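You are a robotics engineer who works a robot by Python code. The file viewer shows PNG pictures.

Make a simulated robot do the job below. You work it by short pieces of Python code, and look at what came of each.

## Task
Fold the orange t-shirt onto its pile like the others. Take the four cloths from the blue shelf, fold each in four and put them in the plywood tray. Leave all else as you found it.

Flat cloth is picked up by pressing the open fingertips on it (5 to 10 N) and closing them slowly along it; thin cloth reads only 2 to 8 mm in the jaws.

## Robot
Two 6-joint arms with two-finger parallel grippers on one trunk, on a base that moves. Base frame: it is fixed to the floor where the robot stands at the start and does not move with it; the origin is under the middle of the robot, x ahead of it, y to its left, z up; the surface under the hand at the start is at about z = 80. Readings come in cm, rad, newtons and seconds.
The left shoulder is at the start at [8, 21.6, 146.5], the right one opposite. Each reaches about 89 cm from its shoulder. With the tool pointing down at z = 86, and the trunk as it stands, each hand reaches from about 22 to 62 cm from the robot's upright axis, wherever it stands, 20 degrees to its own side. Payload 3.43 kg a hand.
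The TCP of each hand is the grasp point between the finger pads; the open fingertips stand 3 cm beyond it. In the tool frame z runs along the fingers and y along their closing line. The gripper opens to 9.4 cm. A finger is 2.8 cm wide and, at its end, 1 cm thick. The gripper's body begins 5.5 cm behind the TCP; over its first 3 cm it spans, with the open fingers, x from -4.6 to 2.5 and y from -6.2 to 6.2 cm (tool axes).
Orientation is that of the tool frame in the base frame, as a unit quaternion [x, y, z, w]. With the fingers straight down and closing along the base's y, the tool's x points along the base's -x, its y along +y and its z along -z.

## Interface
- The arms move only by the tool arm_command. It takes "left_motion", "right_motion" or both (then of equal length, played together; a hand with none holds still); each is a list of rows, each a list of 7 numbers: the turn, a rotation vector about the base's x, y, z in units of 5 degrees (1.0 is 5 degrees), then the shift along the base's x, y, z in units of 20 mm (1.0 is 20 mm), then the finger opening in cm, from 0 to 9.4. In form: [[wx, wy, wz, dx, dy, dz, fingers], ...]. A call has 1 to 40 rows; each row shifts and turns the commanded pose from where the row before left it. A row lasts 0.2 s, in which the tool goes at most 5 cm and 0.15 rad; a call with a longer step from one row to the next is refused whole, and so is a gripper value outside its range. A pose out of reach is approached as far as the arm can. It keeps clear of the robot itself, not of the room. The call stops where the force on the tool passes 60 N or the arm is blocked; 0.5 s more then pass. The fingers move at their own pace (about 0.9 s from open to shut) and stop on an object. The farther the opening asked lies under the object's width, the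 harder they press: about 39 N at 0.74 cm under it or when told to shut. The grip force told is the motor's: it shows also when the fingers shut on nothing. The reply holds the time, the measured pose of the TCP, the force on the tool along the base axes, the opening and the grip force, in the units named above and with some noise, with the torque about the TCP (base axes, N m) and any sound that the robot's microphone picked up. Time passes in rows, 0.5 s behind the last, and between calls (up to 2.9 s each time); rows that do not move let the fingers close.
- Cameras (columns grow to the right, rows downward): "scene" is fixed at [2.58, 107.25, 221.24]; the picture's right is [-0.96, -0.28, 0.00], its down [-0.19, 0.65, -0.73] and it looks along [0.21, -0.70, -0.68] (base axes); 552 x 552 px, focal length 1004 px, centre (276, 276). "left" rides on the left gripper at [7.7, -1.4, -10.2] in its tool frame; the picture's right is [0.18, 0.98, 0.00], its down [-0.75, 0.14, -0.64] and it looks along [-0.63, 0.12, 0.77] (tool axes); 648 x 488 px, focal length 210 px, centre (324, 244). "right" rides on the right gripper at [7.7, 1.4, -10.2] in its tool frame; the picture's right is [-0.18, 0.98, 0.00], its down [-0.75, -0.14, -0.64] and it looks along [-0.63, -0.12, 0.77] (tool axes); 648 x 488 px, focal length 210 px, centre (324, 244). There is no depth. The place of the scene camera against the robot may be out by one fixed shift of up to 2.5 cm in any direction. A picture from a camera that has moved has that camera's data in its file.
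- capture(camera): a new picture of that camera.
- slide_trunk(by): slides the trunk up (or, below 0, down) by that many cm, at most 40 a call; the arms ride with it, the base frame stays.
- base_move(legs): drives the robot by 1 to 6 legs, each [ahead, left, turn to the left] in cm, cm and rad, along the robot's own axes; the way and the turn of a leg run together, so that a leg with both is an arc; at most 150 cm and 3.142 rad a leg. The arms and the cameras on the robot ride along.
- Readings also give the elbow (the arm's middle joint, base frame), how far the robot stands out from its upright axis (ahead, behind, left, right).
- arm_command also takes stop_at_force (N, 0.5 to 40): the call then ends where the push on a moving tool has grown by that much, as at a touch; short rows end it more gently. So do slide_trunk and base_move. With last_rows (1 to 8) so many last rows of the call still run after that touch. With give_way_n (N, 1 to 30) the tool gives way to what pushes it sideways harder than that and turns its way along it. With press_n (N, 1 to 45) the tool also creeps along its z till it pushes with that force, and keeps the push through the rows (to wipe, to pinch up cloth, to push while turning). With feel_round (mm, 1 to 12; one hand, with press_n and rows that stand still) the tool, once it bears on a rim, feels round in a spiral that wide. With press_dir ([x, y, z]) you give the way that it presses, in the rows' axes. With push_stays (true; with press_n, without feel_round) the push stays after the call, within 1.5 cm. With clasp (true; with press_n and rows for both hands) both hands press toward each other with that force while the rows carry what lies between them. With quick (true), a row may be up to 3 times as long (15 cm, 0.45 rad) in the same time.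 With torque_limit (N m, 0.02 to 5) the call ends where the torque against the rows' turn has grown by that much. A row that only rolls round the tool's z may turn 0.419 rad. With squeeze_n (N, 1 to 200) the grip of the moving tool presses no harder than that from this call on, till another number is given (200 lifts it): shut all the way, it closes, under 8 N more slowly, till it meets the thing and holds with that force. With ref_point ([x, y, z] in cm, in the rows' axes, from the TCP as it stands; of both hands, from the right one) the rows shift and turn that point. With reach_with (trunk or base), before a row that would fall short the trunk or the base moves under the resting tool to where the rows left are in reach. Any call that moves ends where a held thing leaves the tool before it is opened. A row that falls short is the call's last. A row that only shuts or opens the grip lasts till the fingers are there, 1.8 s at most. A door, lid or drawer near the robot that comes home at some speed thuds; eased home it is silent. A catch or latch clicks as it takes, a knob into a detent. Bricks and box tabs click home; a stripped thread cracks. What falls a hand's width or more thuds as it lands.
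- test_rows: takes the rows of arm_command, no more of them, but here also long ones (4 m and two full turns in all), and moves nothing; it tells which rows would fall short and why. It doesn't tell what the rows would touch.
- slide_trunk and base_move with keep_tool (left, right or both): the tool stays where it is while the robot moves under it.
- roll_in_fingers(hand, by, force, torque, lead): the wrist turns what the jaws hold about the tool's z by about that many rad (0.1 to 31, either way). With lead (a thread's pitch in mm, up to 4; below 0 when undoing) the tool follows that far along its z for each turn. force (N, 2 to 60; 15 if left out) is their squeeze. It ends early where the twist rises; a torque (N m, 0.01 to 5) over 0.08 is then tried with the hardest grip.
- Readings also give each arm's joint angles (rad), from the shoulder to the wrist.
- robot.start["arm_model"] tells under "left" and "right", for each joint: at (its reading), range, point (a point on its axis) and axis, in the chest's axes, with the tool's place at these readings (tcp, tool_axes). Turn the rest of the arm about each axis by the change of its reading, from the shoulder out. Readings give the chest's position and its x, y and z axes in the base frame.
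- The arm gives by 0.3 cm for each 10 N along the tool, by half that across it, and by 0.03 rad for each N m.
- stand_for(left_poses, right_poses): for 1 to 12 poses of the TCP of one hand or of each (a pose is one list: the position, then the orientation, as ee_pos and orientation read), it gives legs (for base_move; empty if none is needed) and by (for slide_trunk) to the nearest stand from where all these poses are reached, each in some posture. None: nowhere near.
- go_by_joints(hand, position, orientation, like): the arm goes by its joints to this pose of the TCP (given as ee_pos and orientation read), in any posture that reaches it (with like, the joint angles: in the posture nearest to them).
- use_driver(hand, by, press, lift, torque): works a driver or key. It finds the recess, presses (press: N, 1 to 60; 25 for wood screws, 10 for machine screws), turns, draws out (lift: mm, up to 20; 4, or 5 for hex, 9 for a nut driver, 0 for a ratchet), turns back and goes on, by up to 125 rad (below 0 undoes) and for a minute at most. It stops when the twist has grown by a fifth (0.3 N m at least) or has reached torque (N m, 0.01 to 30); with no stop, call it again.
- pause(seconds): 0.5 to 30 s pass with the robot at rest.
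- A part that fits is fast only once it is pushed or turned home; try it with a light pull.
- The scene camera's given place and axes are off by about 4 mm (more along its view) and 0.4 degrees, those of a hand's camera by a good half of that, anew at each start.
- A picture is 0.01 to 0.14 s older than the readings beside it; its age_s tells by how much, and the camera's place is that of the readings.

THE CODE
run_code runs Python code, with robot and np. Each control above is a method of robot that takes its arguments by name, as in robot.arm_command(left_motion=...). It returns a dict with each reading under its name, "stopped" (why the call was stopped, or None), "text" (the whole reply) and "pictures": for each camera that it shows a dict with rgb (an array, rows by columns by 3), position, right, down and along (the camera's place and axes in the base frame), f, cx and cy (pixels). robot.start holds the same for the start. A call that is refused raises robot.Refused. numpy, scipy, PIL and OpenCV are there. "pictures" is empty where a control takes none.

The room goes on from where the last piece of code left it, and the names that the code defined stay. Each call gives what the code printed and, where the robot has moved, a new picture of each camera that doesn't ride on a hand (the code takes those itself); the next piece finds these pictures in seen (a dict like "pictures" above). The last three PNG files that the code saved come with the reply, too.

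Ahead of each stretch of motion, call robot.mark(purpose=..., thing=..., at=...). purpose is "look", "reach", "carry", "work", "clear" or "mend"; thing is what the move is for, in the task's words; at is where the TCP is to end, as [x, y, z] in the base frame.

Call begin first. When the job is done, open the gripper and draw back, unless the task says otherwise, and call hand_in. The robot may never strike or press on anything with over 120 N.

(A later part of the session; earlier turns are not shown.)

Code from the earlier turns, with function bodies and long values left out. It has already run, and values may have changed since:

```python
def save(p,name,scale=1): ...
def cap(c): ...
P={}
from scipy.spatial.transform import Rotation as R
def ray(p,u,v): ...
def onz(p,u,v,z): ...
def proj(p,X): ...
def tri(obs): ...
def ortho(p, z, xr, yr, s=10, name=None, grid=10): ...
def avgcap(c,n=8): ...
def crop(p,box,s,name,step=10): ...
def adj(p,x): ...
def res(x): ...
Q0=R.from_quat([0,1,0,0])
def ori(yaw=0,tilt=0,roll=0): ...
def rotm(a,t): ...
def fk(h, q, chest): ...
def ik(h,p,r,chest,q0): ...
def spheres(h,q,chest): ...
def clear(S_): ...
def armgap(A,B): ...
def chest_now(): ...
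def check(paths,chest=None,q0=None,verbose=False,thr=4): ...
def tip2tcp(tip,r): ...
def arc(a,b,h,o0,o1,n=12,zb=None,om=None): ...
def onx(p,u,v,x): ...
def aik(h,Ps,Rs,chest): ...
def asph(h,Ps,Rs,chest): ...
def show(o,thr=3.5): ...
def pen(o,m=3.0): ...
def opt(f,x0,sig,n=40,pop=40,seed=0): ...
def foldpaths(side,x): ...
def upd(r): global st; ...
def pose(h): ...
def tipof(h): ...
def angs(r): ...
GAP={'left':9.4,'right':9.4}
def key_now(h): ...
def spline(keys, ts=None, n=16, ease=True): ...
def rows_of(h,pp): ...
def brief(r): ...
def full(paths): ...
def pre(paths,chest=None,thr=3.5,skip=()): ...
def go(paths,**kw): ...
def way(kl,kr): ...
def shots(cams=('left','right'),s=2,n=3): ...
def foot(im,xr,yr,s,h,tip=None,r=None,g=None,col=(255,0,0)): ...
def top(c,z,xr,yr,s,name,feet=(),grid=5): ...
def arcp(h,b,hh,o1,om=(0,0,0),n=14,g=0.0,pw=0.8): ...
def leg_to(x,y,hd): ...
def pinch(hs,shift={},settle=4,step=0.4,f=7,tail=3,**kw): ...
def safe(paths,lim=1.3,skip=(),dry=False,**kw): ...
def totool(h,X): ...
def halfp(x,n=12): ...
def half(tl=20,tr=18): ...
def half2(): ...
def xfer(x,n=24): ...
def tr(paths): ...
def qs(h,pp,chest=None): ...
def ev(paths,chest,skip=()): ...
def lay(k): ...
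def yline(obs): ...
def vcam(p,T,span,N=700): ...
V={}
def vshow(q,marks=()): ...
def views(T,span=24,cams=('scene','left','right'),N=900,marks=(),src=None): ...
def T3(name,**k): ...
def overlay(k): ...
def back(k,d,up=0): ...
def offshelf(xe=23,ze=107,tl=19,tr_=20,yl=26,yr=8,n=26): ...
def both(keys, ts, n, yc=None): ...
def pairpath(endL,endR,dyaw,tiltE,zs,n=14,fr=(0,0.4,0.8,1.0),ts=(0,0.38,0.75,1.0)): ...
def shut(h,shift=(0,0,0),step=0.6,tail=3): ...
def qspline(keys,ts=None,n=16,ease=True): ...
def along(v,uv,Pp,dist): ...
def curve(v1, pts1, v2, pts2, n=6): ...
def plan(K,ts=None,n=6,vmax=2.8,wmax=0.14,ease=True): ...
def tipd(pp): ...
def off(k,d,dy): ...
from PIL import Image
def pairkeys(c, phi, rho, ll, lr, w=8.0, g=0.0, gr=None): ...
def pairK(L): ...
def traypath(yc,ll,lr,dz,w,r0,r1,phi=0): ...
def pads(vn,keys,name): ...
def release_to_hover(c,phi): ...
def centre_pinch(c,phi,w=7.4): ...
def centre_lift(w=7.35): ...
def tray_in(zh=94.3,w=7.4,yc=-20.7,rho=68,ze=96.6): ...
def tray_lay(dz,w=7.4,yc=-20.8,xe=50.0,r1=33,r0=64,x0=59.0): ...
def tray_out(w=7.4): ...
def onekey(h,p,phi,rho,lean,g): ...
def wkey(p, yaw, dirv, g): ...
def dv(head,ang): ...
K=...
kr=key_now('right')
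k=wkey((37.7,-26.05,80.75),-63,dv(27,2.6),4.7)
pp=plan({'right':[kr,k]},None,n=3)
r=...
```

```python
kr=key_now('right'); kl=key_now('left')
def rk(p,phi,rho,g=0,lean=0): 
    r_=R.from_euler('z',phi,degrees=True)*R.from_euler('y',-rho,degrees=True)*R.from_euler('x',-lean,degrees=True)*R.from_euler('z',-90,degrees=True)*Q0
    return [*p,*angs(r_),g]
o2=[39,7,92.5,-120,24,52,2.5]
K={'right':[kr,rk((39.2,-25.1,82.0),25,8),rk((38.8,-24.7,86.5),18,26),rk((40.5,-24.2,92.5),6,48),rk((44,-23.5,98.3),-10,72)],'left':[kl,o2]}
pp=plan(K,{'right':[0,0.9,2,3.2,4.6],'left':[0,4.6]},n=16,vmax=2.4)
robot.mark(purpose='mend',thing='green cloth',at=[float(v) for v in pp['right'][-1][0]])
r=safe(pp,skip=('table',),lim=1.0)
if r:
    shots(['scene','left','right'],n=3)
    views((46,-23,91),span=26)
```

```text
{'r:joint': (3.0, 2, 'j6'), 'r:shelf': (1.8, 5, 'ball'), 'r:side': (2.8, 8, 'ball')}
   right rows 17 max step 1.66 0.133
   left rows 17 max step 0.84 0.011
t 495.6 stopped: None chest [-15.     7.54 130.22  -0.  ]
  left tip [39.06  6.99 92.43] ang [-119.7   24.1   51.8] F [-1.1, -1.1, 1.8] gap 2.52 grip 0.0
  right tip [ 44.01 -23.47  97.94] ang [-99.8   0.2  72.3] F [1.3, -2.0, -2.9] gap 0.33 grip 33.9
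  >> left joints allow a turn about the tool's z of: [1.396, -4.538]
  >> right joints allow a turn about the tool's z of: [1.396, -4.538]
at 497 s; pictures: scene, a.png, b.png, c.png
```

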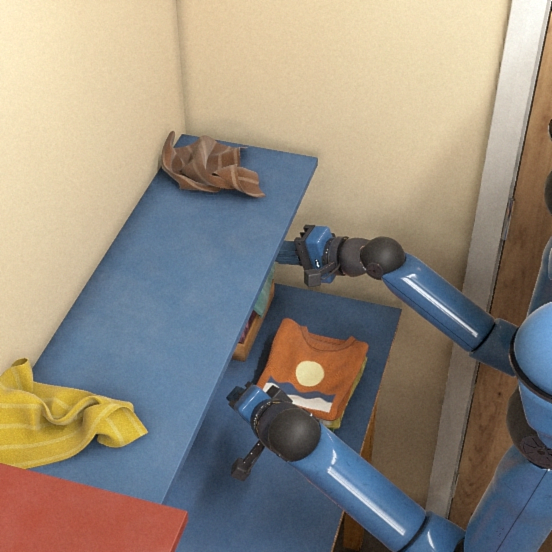

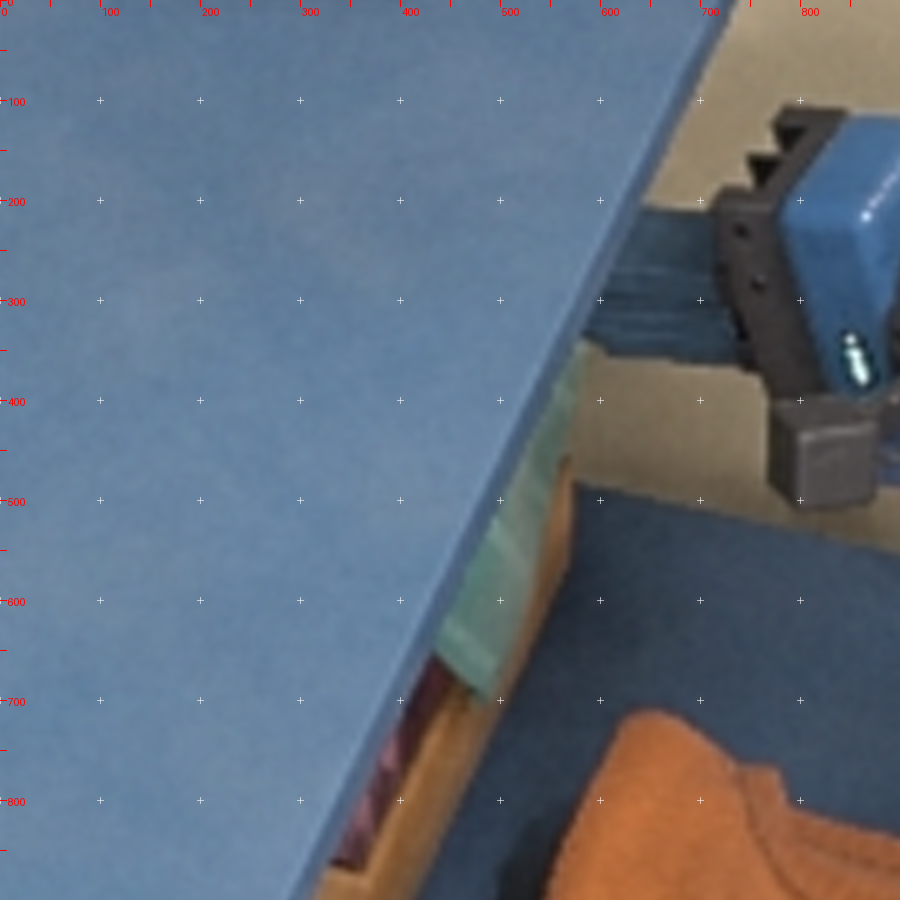

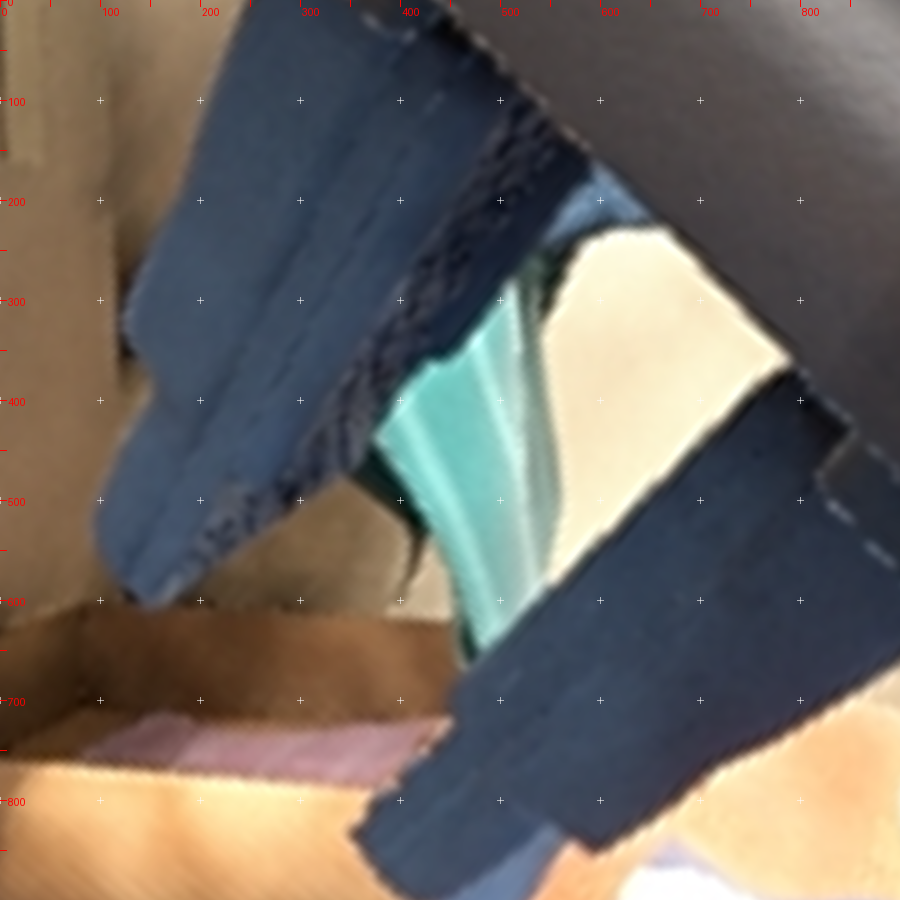

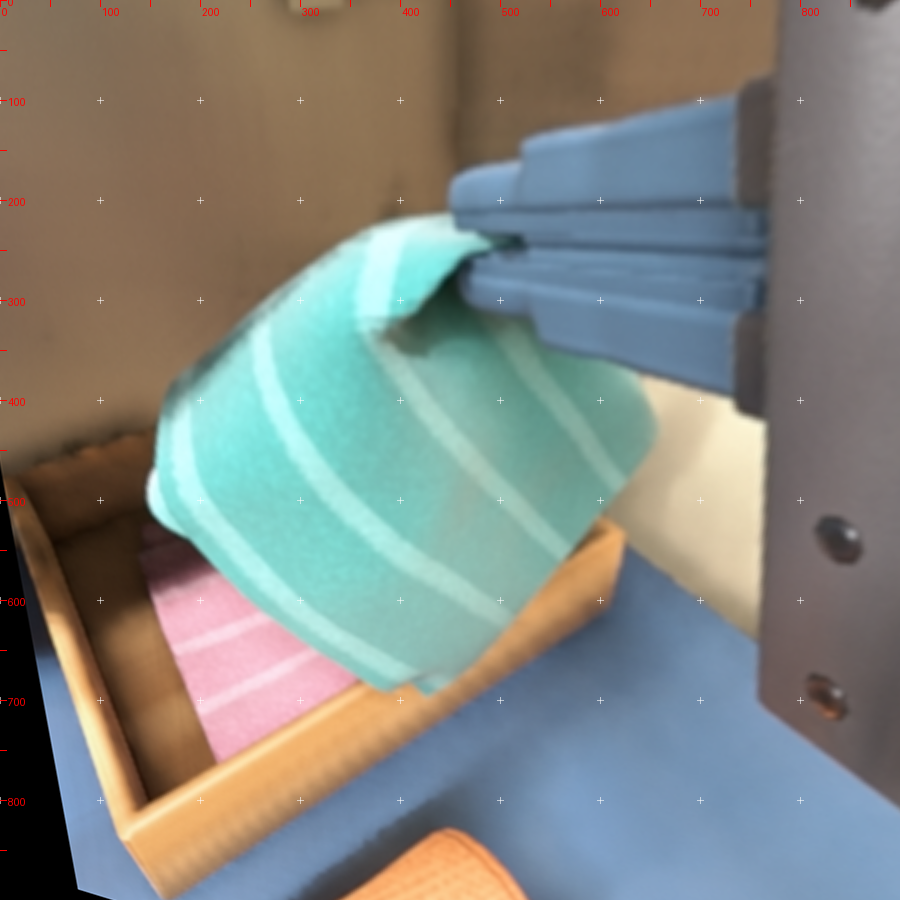

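```python
T3('bottom',s=(488,700),r=(432,692))
T3('left wing',l=(375,438),r=(160,400)); T3('left wing2',l=(352,472),r=(148,492)); T3('left wing3',l=(375,438),r=(175,525))
T3('right wing',l=(560,500),r=(655,425))
T3('pink far right',l=(160,715),r=(330,330)) if False else None
Image.fromarray(P['right']['rgb']).resize((1296,976),Image.LANCZOS).save('c.png')
```

```text
bottom [ 44.06 -20.84  83.33] [[2.0, 2.3], [-0.6, -2.9]]
left wing [ 46.96 -16.25  93.23] [[-32.5, -51.5], [30.8, 59.4]]
left wing2 [ 46.92 -15.28  91.82] [[-20.3, -25.5], [17.1, 29.1]]
left wing3 [ 45.97 -15.39  92.18] [[-4.9, -5.4], [4.2, 6.6]]
right wing [ 44.68 -31.25  88.75] [[-9.4, -6.7], [6.5, 9.0]]
at 497 s; pictures: c.png
```

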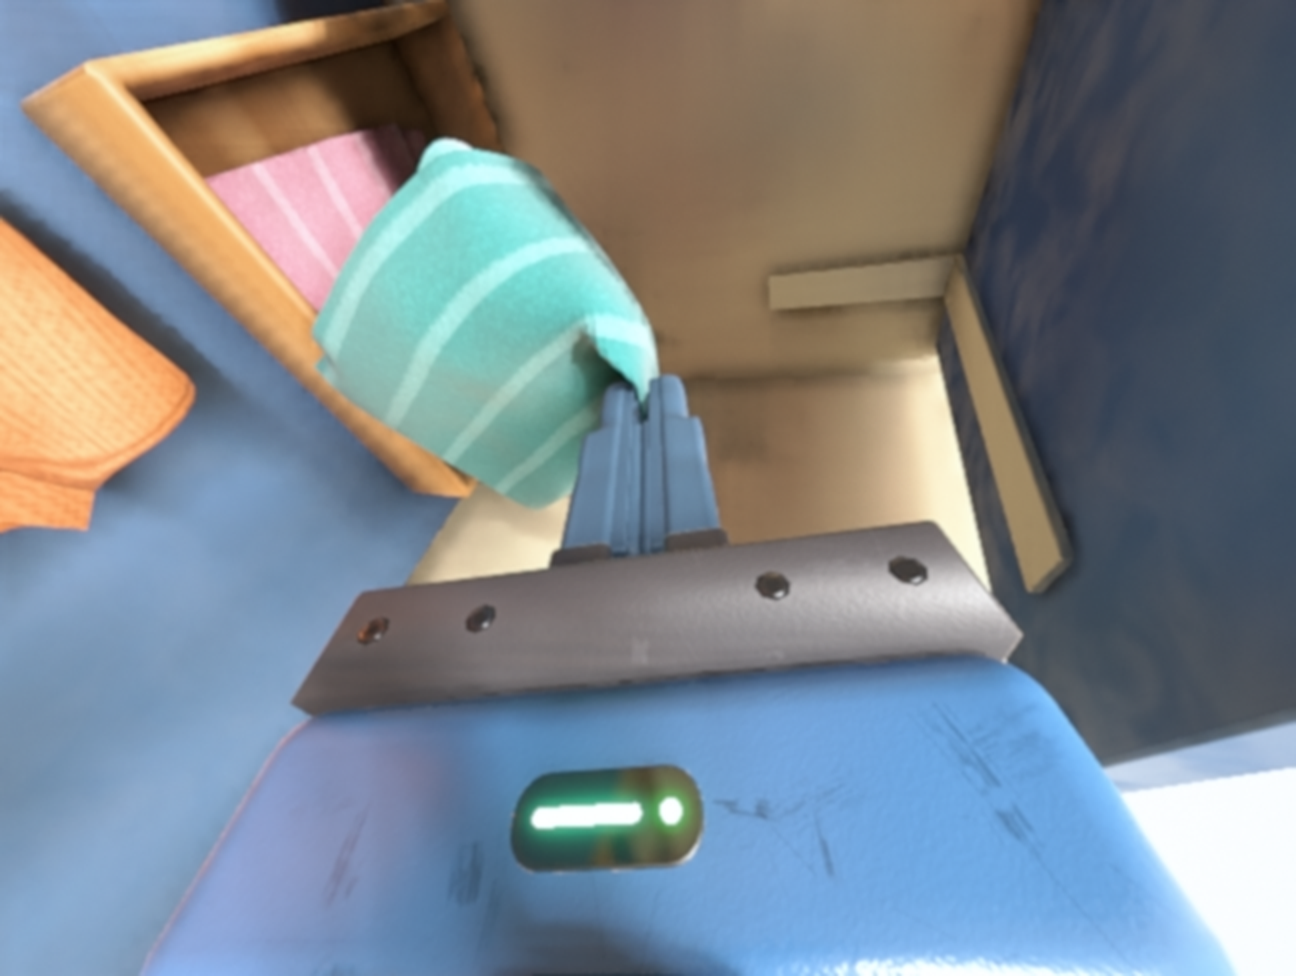

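```python
kr=key_now('right')
K={'right':[kr,rk((48.5,-24,98.9),-26,76),rk((54,-25.8,97.7),-48,73)]}
pp=plan(K,[0,1,2],n=10,vmax=2.0)
L=[rk((54,-25.8,97.7),-48,73),rk((56,-27.6,95.8),-48,70),rk((53.6,-24.7,94.8),-50,65),rk((51,-21,91.8),-52,55),rk((49,-18,88),-52,45),rk((47.9,-16.6,85),-52,36)]
kl=key_now('left')
show(ev({'right':qspline(L,None,25,False),'left':qspline([kl,kl],None,25)},chest_now(),('table',)))
robot.mark(purpose='mend',thing='green cloth',at=[float(v) for v in pp['right'][-1][0]])
r=safe(pp,skip=('table',),lim=1.3)
if r:
    shots(['scene','left','right'],n=3)
    views((55,-25,89),span=28)
```

```text
{'r:shelf': (1.8, 15, 'ball'), 'r:pile': (3.1, 25, 'body')}
{'r:shelf': (2.5, 10, 'ball')}
   right rows 10 max step 1.49 0.091
t 499.3 stopped: None chest [-14.95   7.56 130.22  -0.  ]
  left tip [39.12  7.   92.37] ang [-119.7   24.1   51.8] F [-1.0, -0.7, 1.6] gap 2.52 grip 0.0
  right tip [ 54.04 -25.78  97.68] ang [-1.379e+02  1.000e-01  7.320e+01] F [0.8, -2.1, -1.3] gap 0.33 grip 34.7
  >> right joints allow a turn about the tool's z of: [0.349, -5.585]
at 500 s; pictures: scene, a.png, b.png, c.png
```

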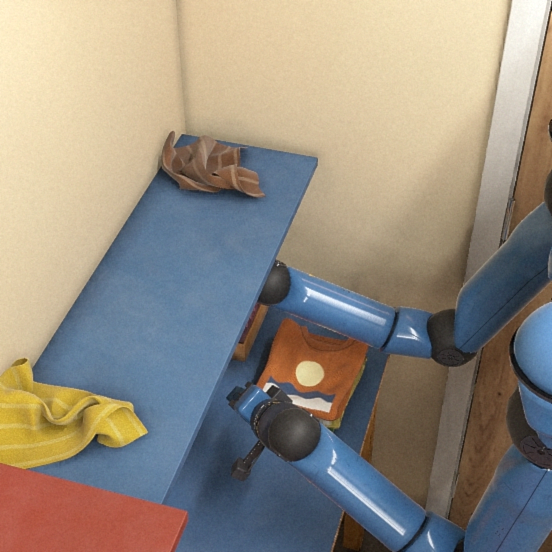

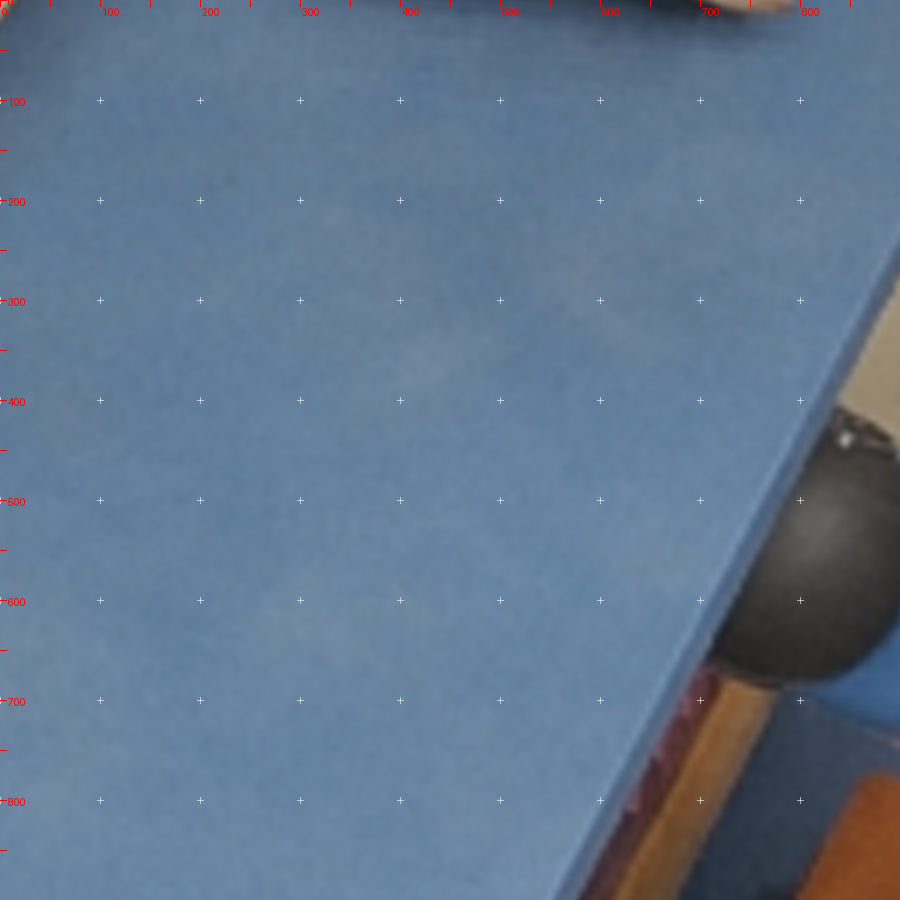

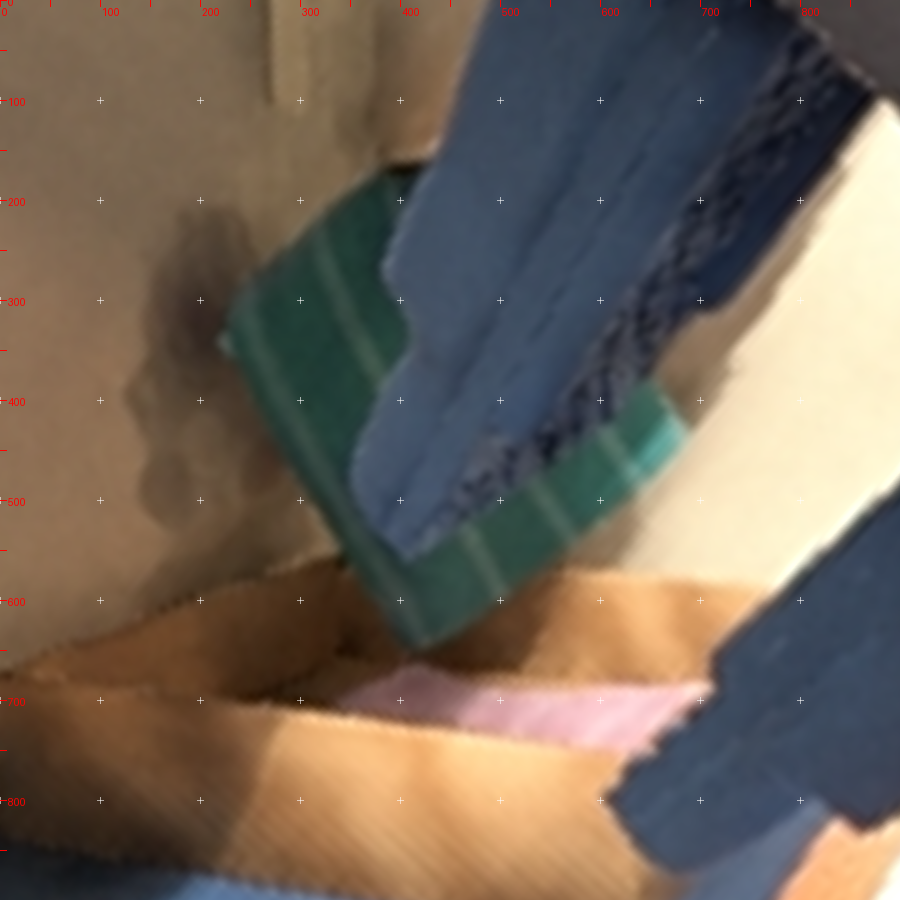

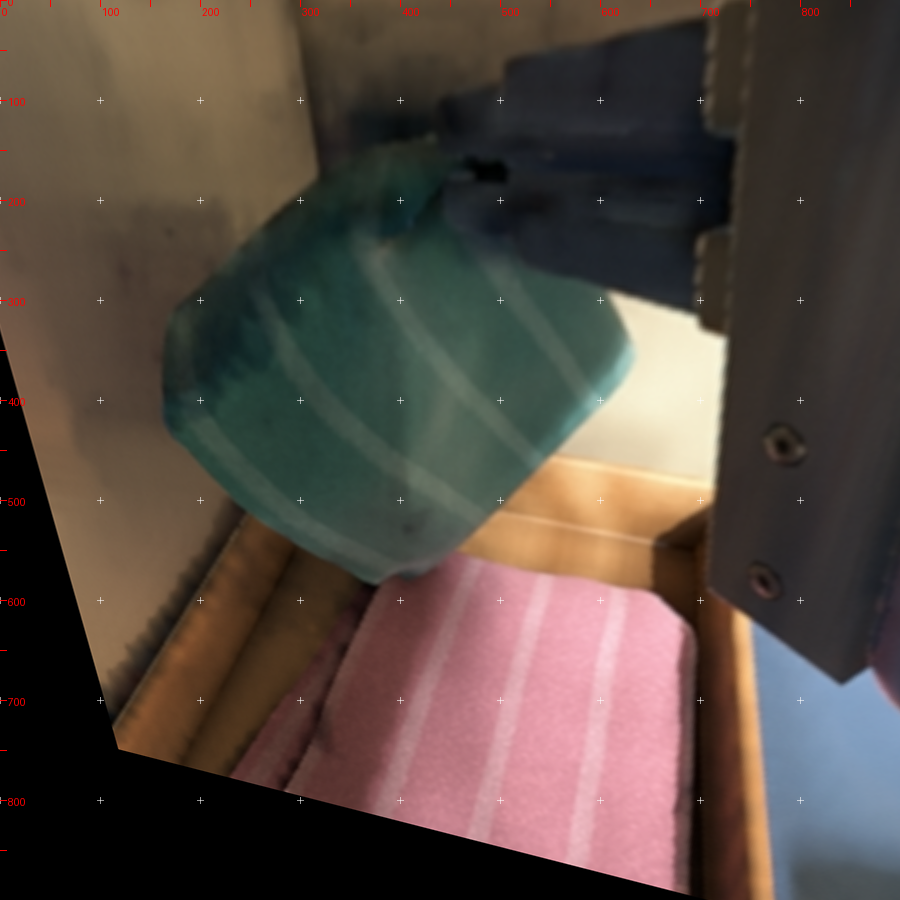

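```python
T3('bottom',l=(423,650),r=(385,584)); T3('bottom b',l=(423,650),r=(412,575))
T3('left wing',l=(222,345),r=(168,425)); T3('left wing top',l=(238,292),r=(175,305))
T3('right wing',l=(688,432),r=(635,355))
```

```text
bottom [ 56.39 -23.99  82.71] [[-26.6, 0.1], [22.2, -3.4]]
bottom b [ 56.04 -24.48  82.61] [[-9.8, 0.7], [8.0, -1.6]]
left wing [ 60.8  -20.81  92.42] [[-5.9, -1.9], [8.2, 0.4]]
left wing top [ 61.91 -23.64  93.89] [[-4.4, -1.4], [6.1, 0.7]]
right wing [ 49.51 -31.75  88.98] [[-5.6, 3.3], [5.5, -2.8]]
at 500 s; pictures: none, as the robot has not moved
```

```python
kr=key_now('right')
L=[kr,rk((56.2,-28.2,96.5),-49,71),rk((54.3,-24.9,95.5),-52,68),rk((51.8,-21.0,93.0),-54,60),rk((49.7,-17.9,89.0),-55,50),rk((48.3,-16.0,84.9),-55,38)]
pp=plan({'right':L},[0,1,2,3.1,4.3,5.5],n=20,vmax=2.0)
robot.mark(purpose='mend',thing='green cloth',at=[float(v) for v in pp['right'][-1][0]])
r=safe(pp,skip=('table',),lim=1.3)
if r:
    shots(['scene','left','right'],n=3)
    views((53,-21,83),span=26)
    top('right',82.3,(42,66),(-35,-8),30,'a.png',grid=2,feet=('right',))
```

```text
{'r:shelf': (2.3, 11, 'ball'), 'r:pile': (3.0, 20, 'body')}
   right rows 20 max step 1.69 0.052
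t 504.7 stopped: None chest [-14.97   7.56 130.22  -0.  ]
  left tip [39.1   7.   92.39] ang [-119.7   24.1   51.8] F [-0.7, -0.7, 1.3] gap 2.52 grip 0.0
  right tip [ 48.32 -16.02  85.  ] ang [-1.453e+02  1.000e-01  3.800e+01] F [0.9, -0.2, -0.4] gap 0.33 grip 34.1
  >> right joints allow a turn about the tool's z of: [0.349, -5.585]
at 505 s; pictures: scene, b.png, c.png, a.png
```

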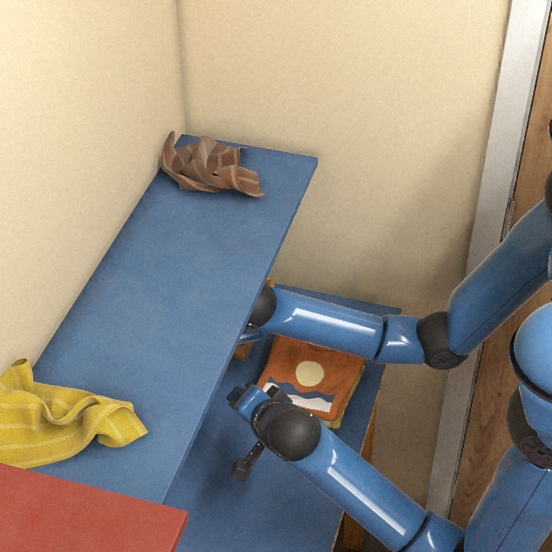

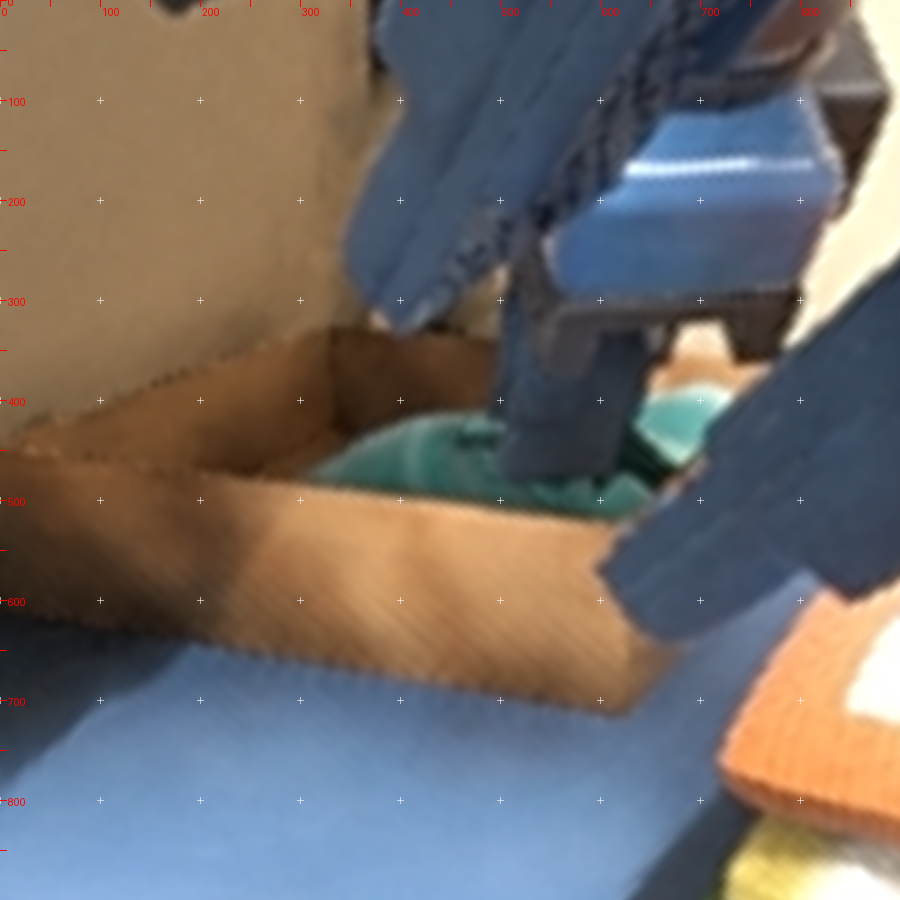

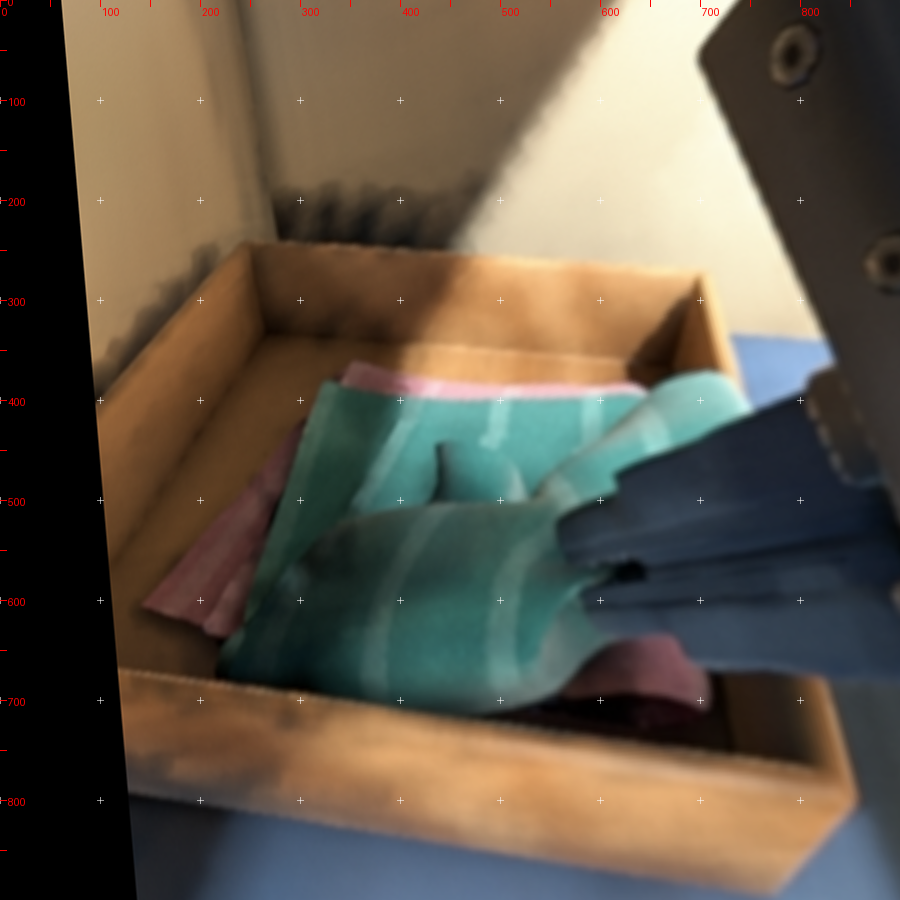

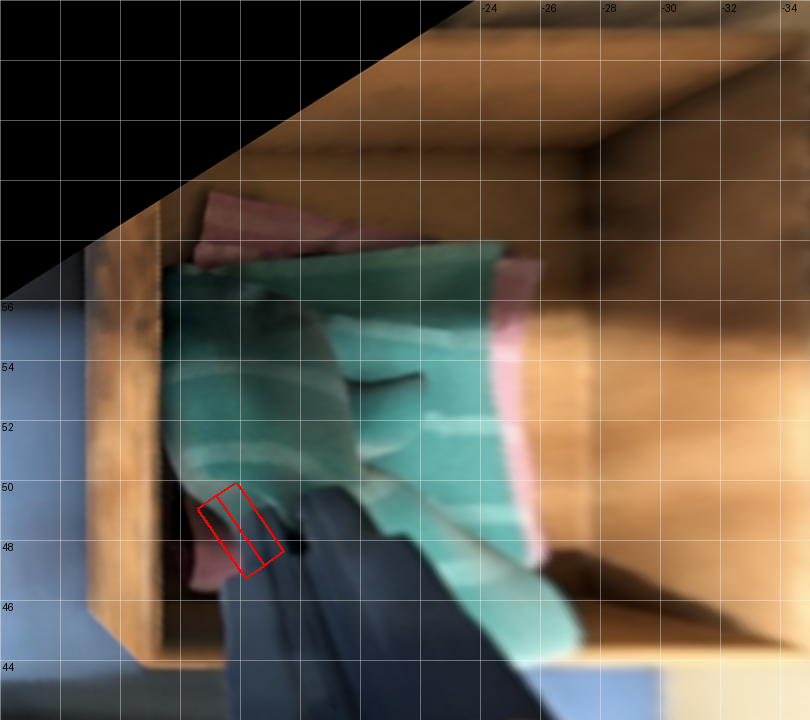

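```python
shots(['left','right'],n=8)
views((52,-20.5,83),span=17,cams=('scene','left','right'))
im=np.asarray(Image.open('c.png').convert('RGB')).astype(float); Image.fromarray((255*(im/255)**0.65).astype(np.uint8)).save('c.png')
im=np.asarray(Image.open('b.png').convert('RGB')).astype(float); Image.fromarray((255*(im/255)**0.65).astype(np.uint8)).save('b.png')
```

```text
at 505 s; pictures: a.png, c.png, b.png
```

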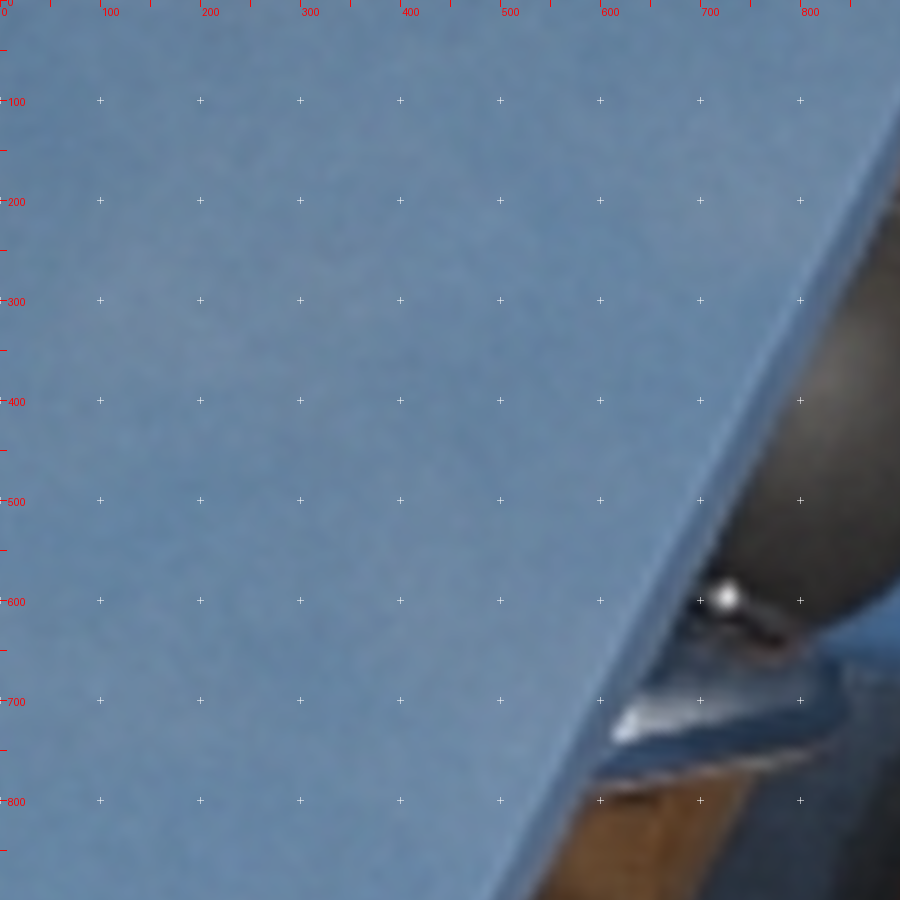

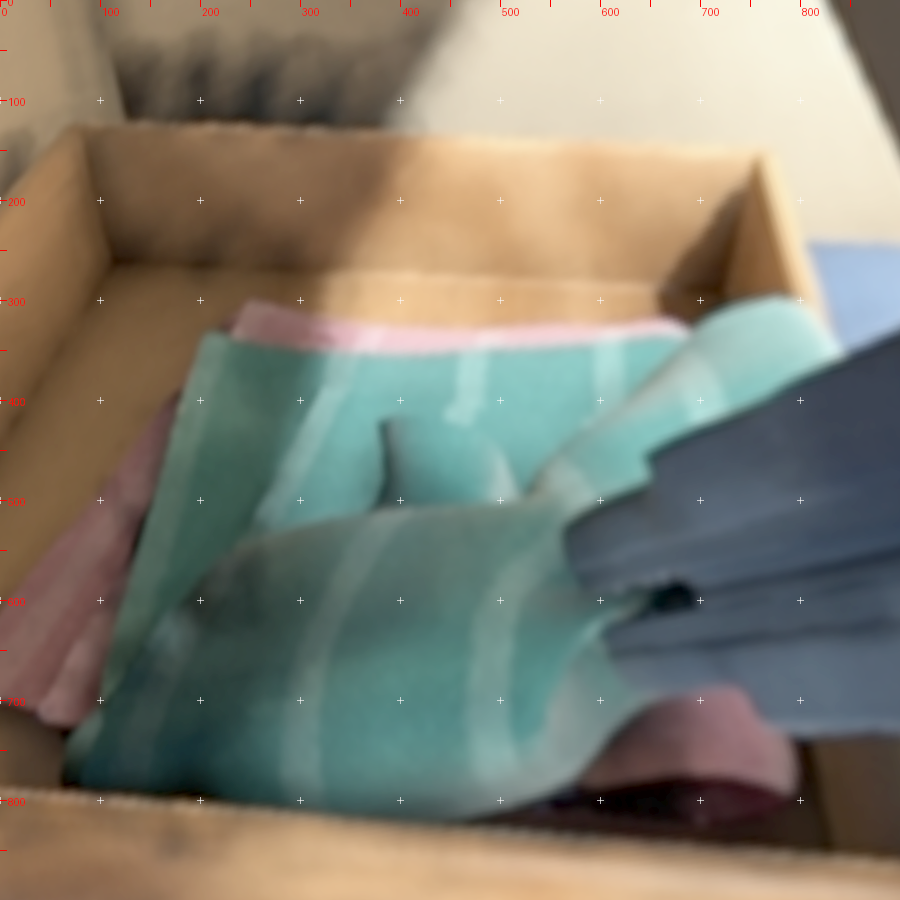

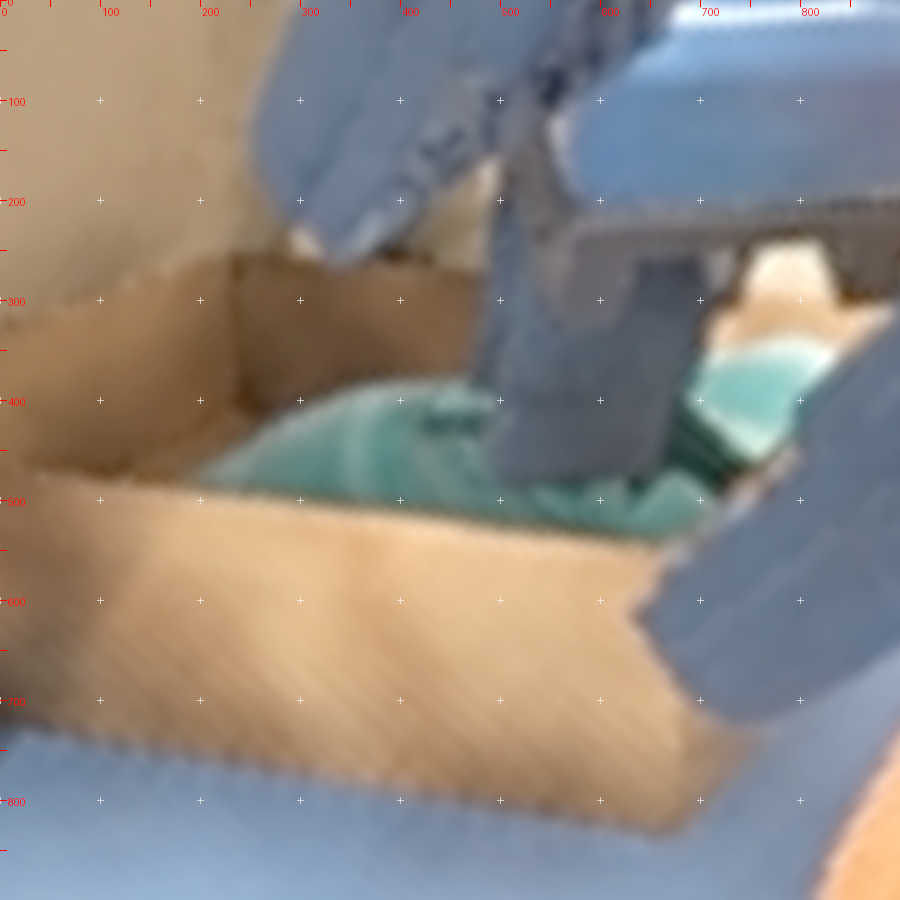

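```python
kr=key_now('right')
pp=plan({'right':[kr,rk((49.0,-17.0,89.3),-50,50)]},None,n=6)
robot.mark(purpose='mend',thing='green cloth',at=[float(v) for v in pp['right'][-1][0]])
r=safe(pp,skip=('table',),lim=1.3)
def bright(*names,g=0.65):
    for nm in names:
        im=np.asarray(Image.open(nm).convert('RGB')).astype(float); Image.fromarray((255*(im/255)**g).astype(np.uint8)).save(nm)
if r:
    shots(['left','right'],n=8)
    views((52,-20.5,84),span=19,cams=('scene','left','right')); bright('b.png','c.png')
```

```text
{'r:shelf': (2.7, 6, 'ball'), 'r:pile': (3.1, 0, 'body')}
   right rows 6 max step 0.84 0.049
t 507.0 stopped: None chest [-14.98   7.56 130.22  -0.  ]
  left tip [39.1   7.   92.39] ang [-119.7   24.1   51.8] F [-0.8, -0.7, 1.3] gap 2.52 grip 0.0
  right tip [ 48.93 -16.97  89.27] ang [-1.398e+02 -1.000e-01  4.960e+01] F [1.9, -0.8, -0.2] gap 0.33 grip 33.9
  >> right joints allow a turn about the tool's z of: [0.349, -5.585]
at 507 s; pictures: scene, a.png, b.png, c.png
```

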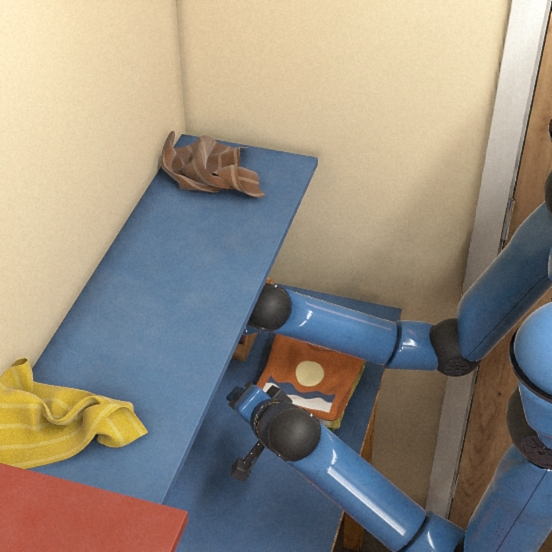

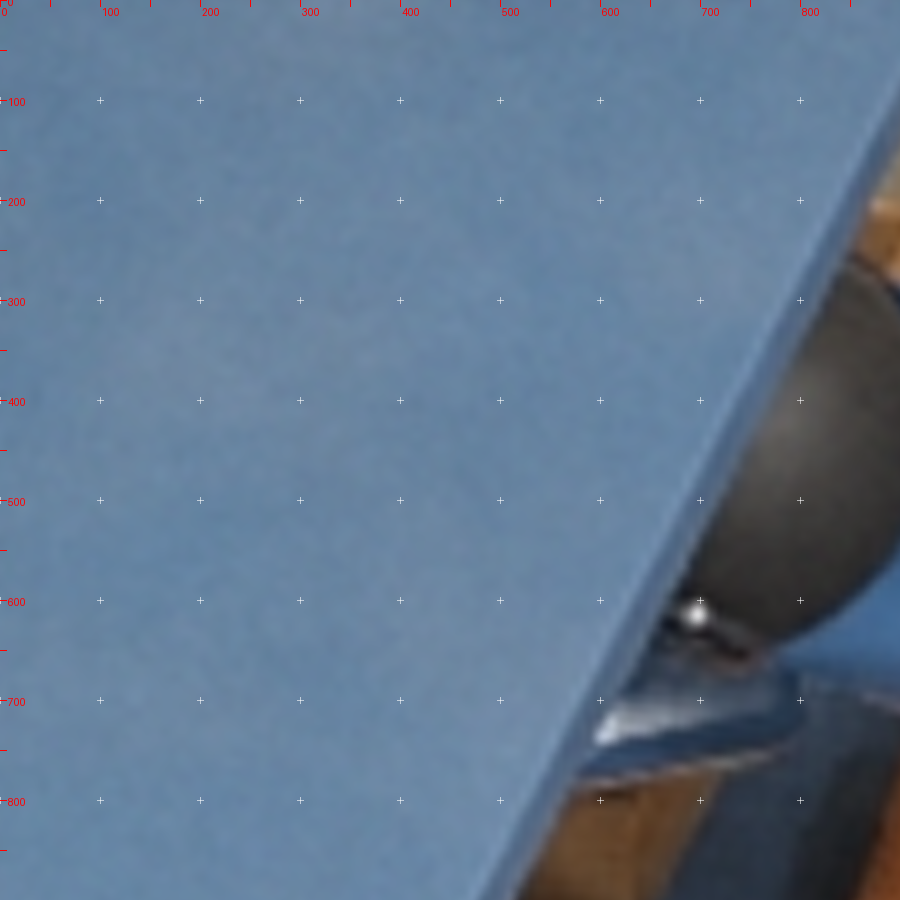

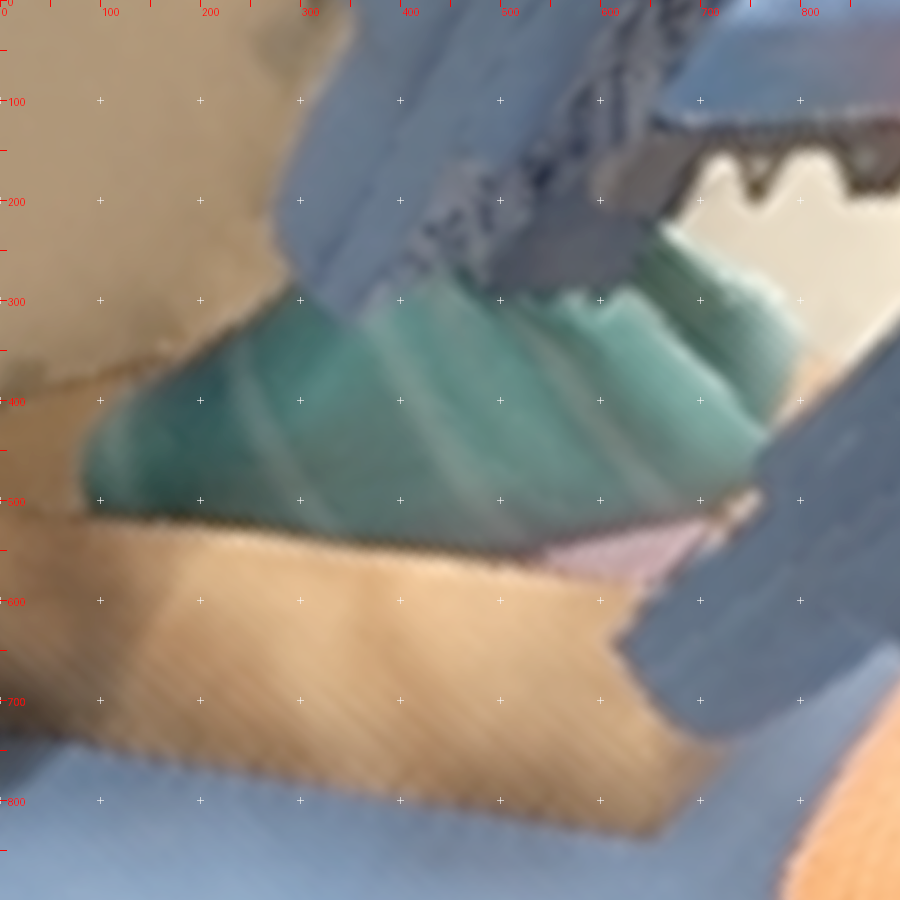

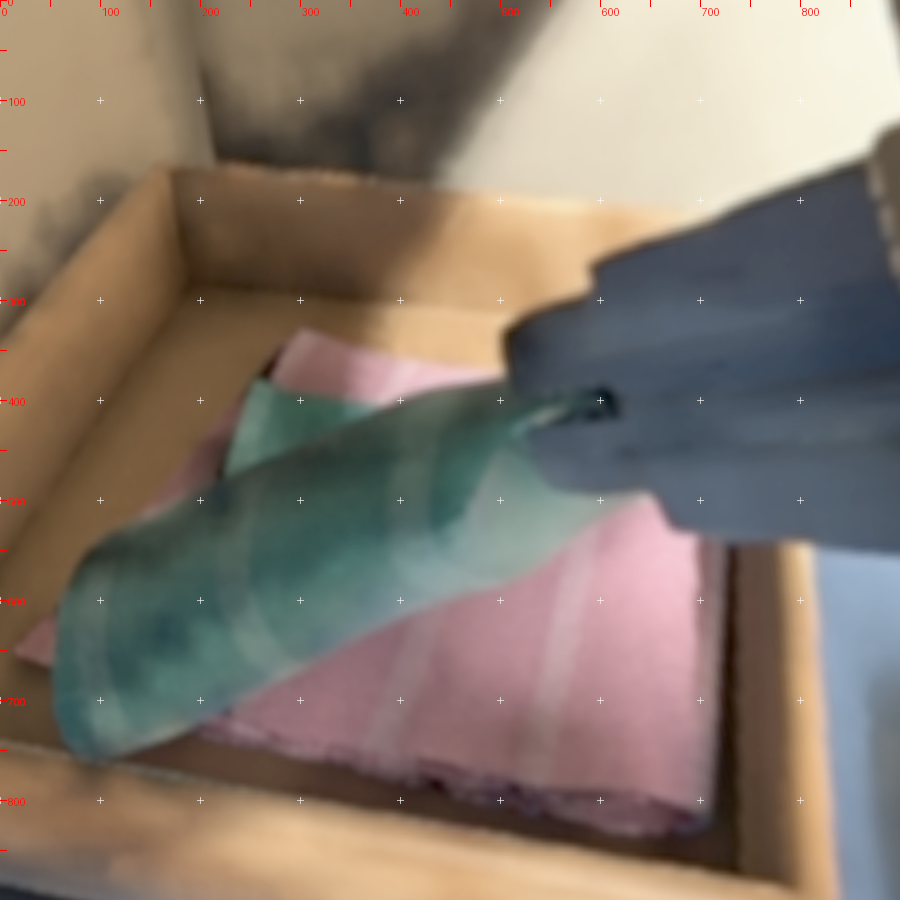

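```python
for z in (81.3,81.7,82.1): print(z,'green far corner',onz(V['r'],257,380,z).round(1),'pink',onz(V['r'],303,330,z).round(1))
T3('left wing',l=(82,470),r=(55,680)); T3('left wing low',l=(95,512),r=(85,760))
print('rib top'); curve(V['l'],[(100,420),(170,368),(240,330),(290,290)],V['r'],[(80,555),(150,515),(250,460),(400,400),(510,380)],n=4)
print('cam',P['right']['position'],P['left']['position'])
T3('right wing?',l=(800,340),r=(640,495))
```

```text
81.3 green far corner [ 58.2 -25.   81.3] pink [ 57.7 -27.3  81.3]
81.7 green far corner [ 58.  -24.5  81.7] pink [ 57.5 -26.8  81.7]
82.1 green far corner [ 57.8 -24.   82.1] pink [ 57.3 -26.3  82.1]
left wing [ 56.68 -13.13  84.93] [[-13.9, -2.5], [17.5, -2.2]]
left wing low [ 55.81 -12.15  84.46] [[-14.4, -2.3], [18.1, -2.9]]
rib top
   [100. 420.] [ 90. 549.] [ 57.42 -15.46  85.26] 0.0
   [162. 374.] [157. 511.] [ 56.08 -15.7   86.26] 2.4
   [229. 336.] [230. 471.] [ 54.82 -16.13  87.04] 1.1
   [290. 290.] [300. 440.] [ 53.46 -16.07  88.06] 2.1
cam [48.88 -5.07 98.89] [34.23 21.21 95.66]
right wing? [ 46.21 -18.87  86.44] [[-105.5, 35.7], [115.5, -38.7]]
at 507 s; pictures: none, as the robot has not moved
```

```python
kr=key_now('right')
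kf=rk((47.9,-16.1,84.4),-50,38)
pp=plan({'right':[kr,rk((48.2,-16.4,86.6),-50,43),kf]},None,n=6)
robot.mark(purpose='mend',thing='green cloth',at=[float(v) for v in pp['right'][-1][0]])
r=safe(pp,skip=('table',),lim=1.3)
def let_go(hs,g=3.4,n=4,tail=2):
    a={}
    for h in hs:
        y=pose(h)[1].apply([0,1,0]); y=y*np.sign(y[2]); s=y*(g-0.35)/2*0.85/n/2
        a[h+'_motion']=[[0]*6+[1.3]]+[[0,0,0,*s,float(v)] for v in np.linspace(1.3,g,n+1)[1:]]+[[0]*6+[g]]*tail; GAP[h]=g
    r=upd(robot.arm_command(**a)); brief(r); return r
if r:
    robot.mark(purpose='clear',thing='green cloth',at=[44.0,-12.0,93.0])
    r=let_go(['right'])
    shots(['left','right'],n=5)
    views((52,-20.5,83),span=19,cams=('scene','left','right')); bright('b.png','c.png')
```

```text
{'r:shelf': (2.6, 0, 'ball'), 'r:pile': (2.1, 6, 'body')}
   right rows 6 max step 1.0 0.045
t 508.7 stopped: None chest [-14.99   7.56 130.22  -0.  ]
  left tip [39.09  7.   92.39] ang [-119.7   24.1   51.8] F [-0.7, -0.7, 1.3] gap 2.52 grip 0.1
  right tip [ 47.95 -16.13  84.41] ang [-140.    -0.2   38.3] F [0.7, -0.5, -2.1] gap 0.33 grip 34.3
  >> right joints allow a turn about the tool's z of: [0.349, -5.585]
t 510.4 stopped: None chest [-14.98   7.55 130.22  -0.  ]
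  left tip [39.1   6.99 92.39] ang [-119.7   24.1   51.8] F [-0.7, -0.7, 1.3] gap 2.52 grip 0.1
  right tip [ 48.62 -16.92  85.21] ang [-140.    -0.3   38. ] F [0.3, 0.5, -2.1] gap 3.42 grip 0.1
  >> right joints allow a turn about the tool's z of: [0.349, -5.411]
at 510 s; pictures: scene, a.png, b.png, c.png
```

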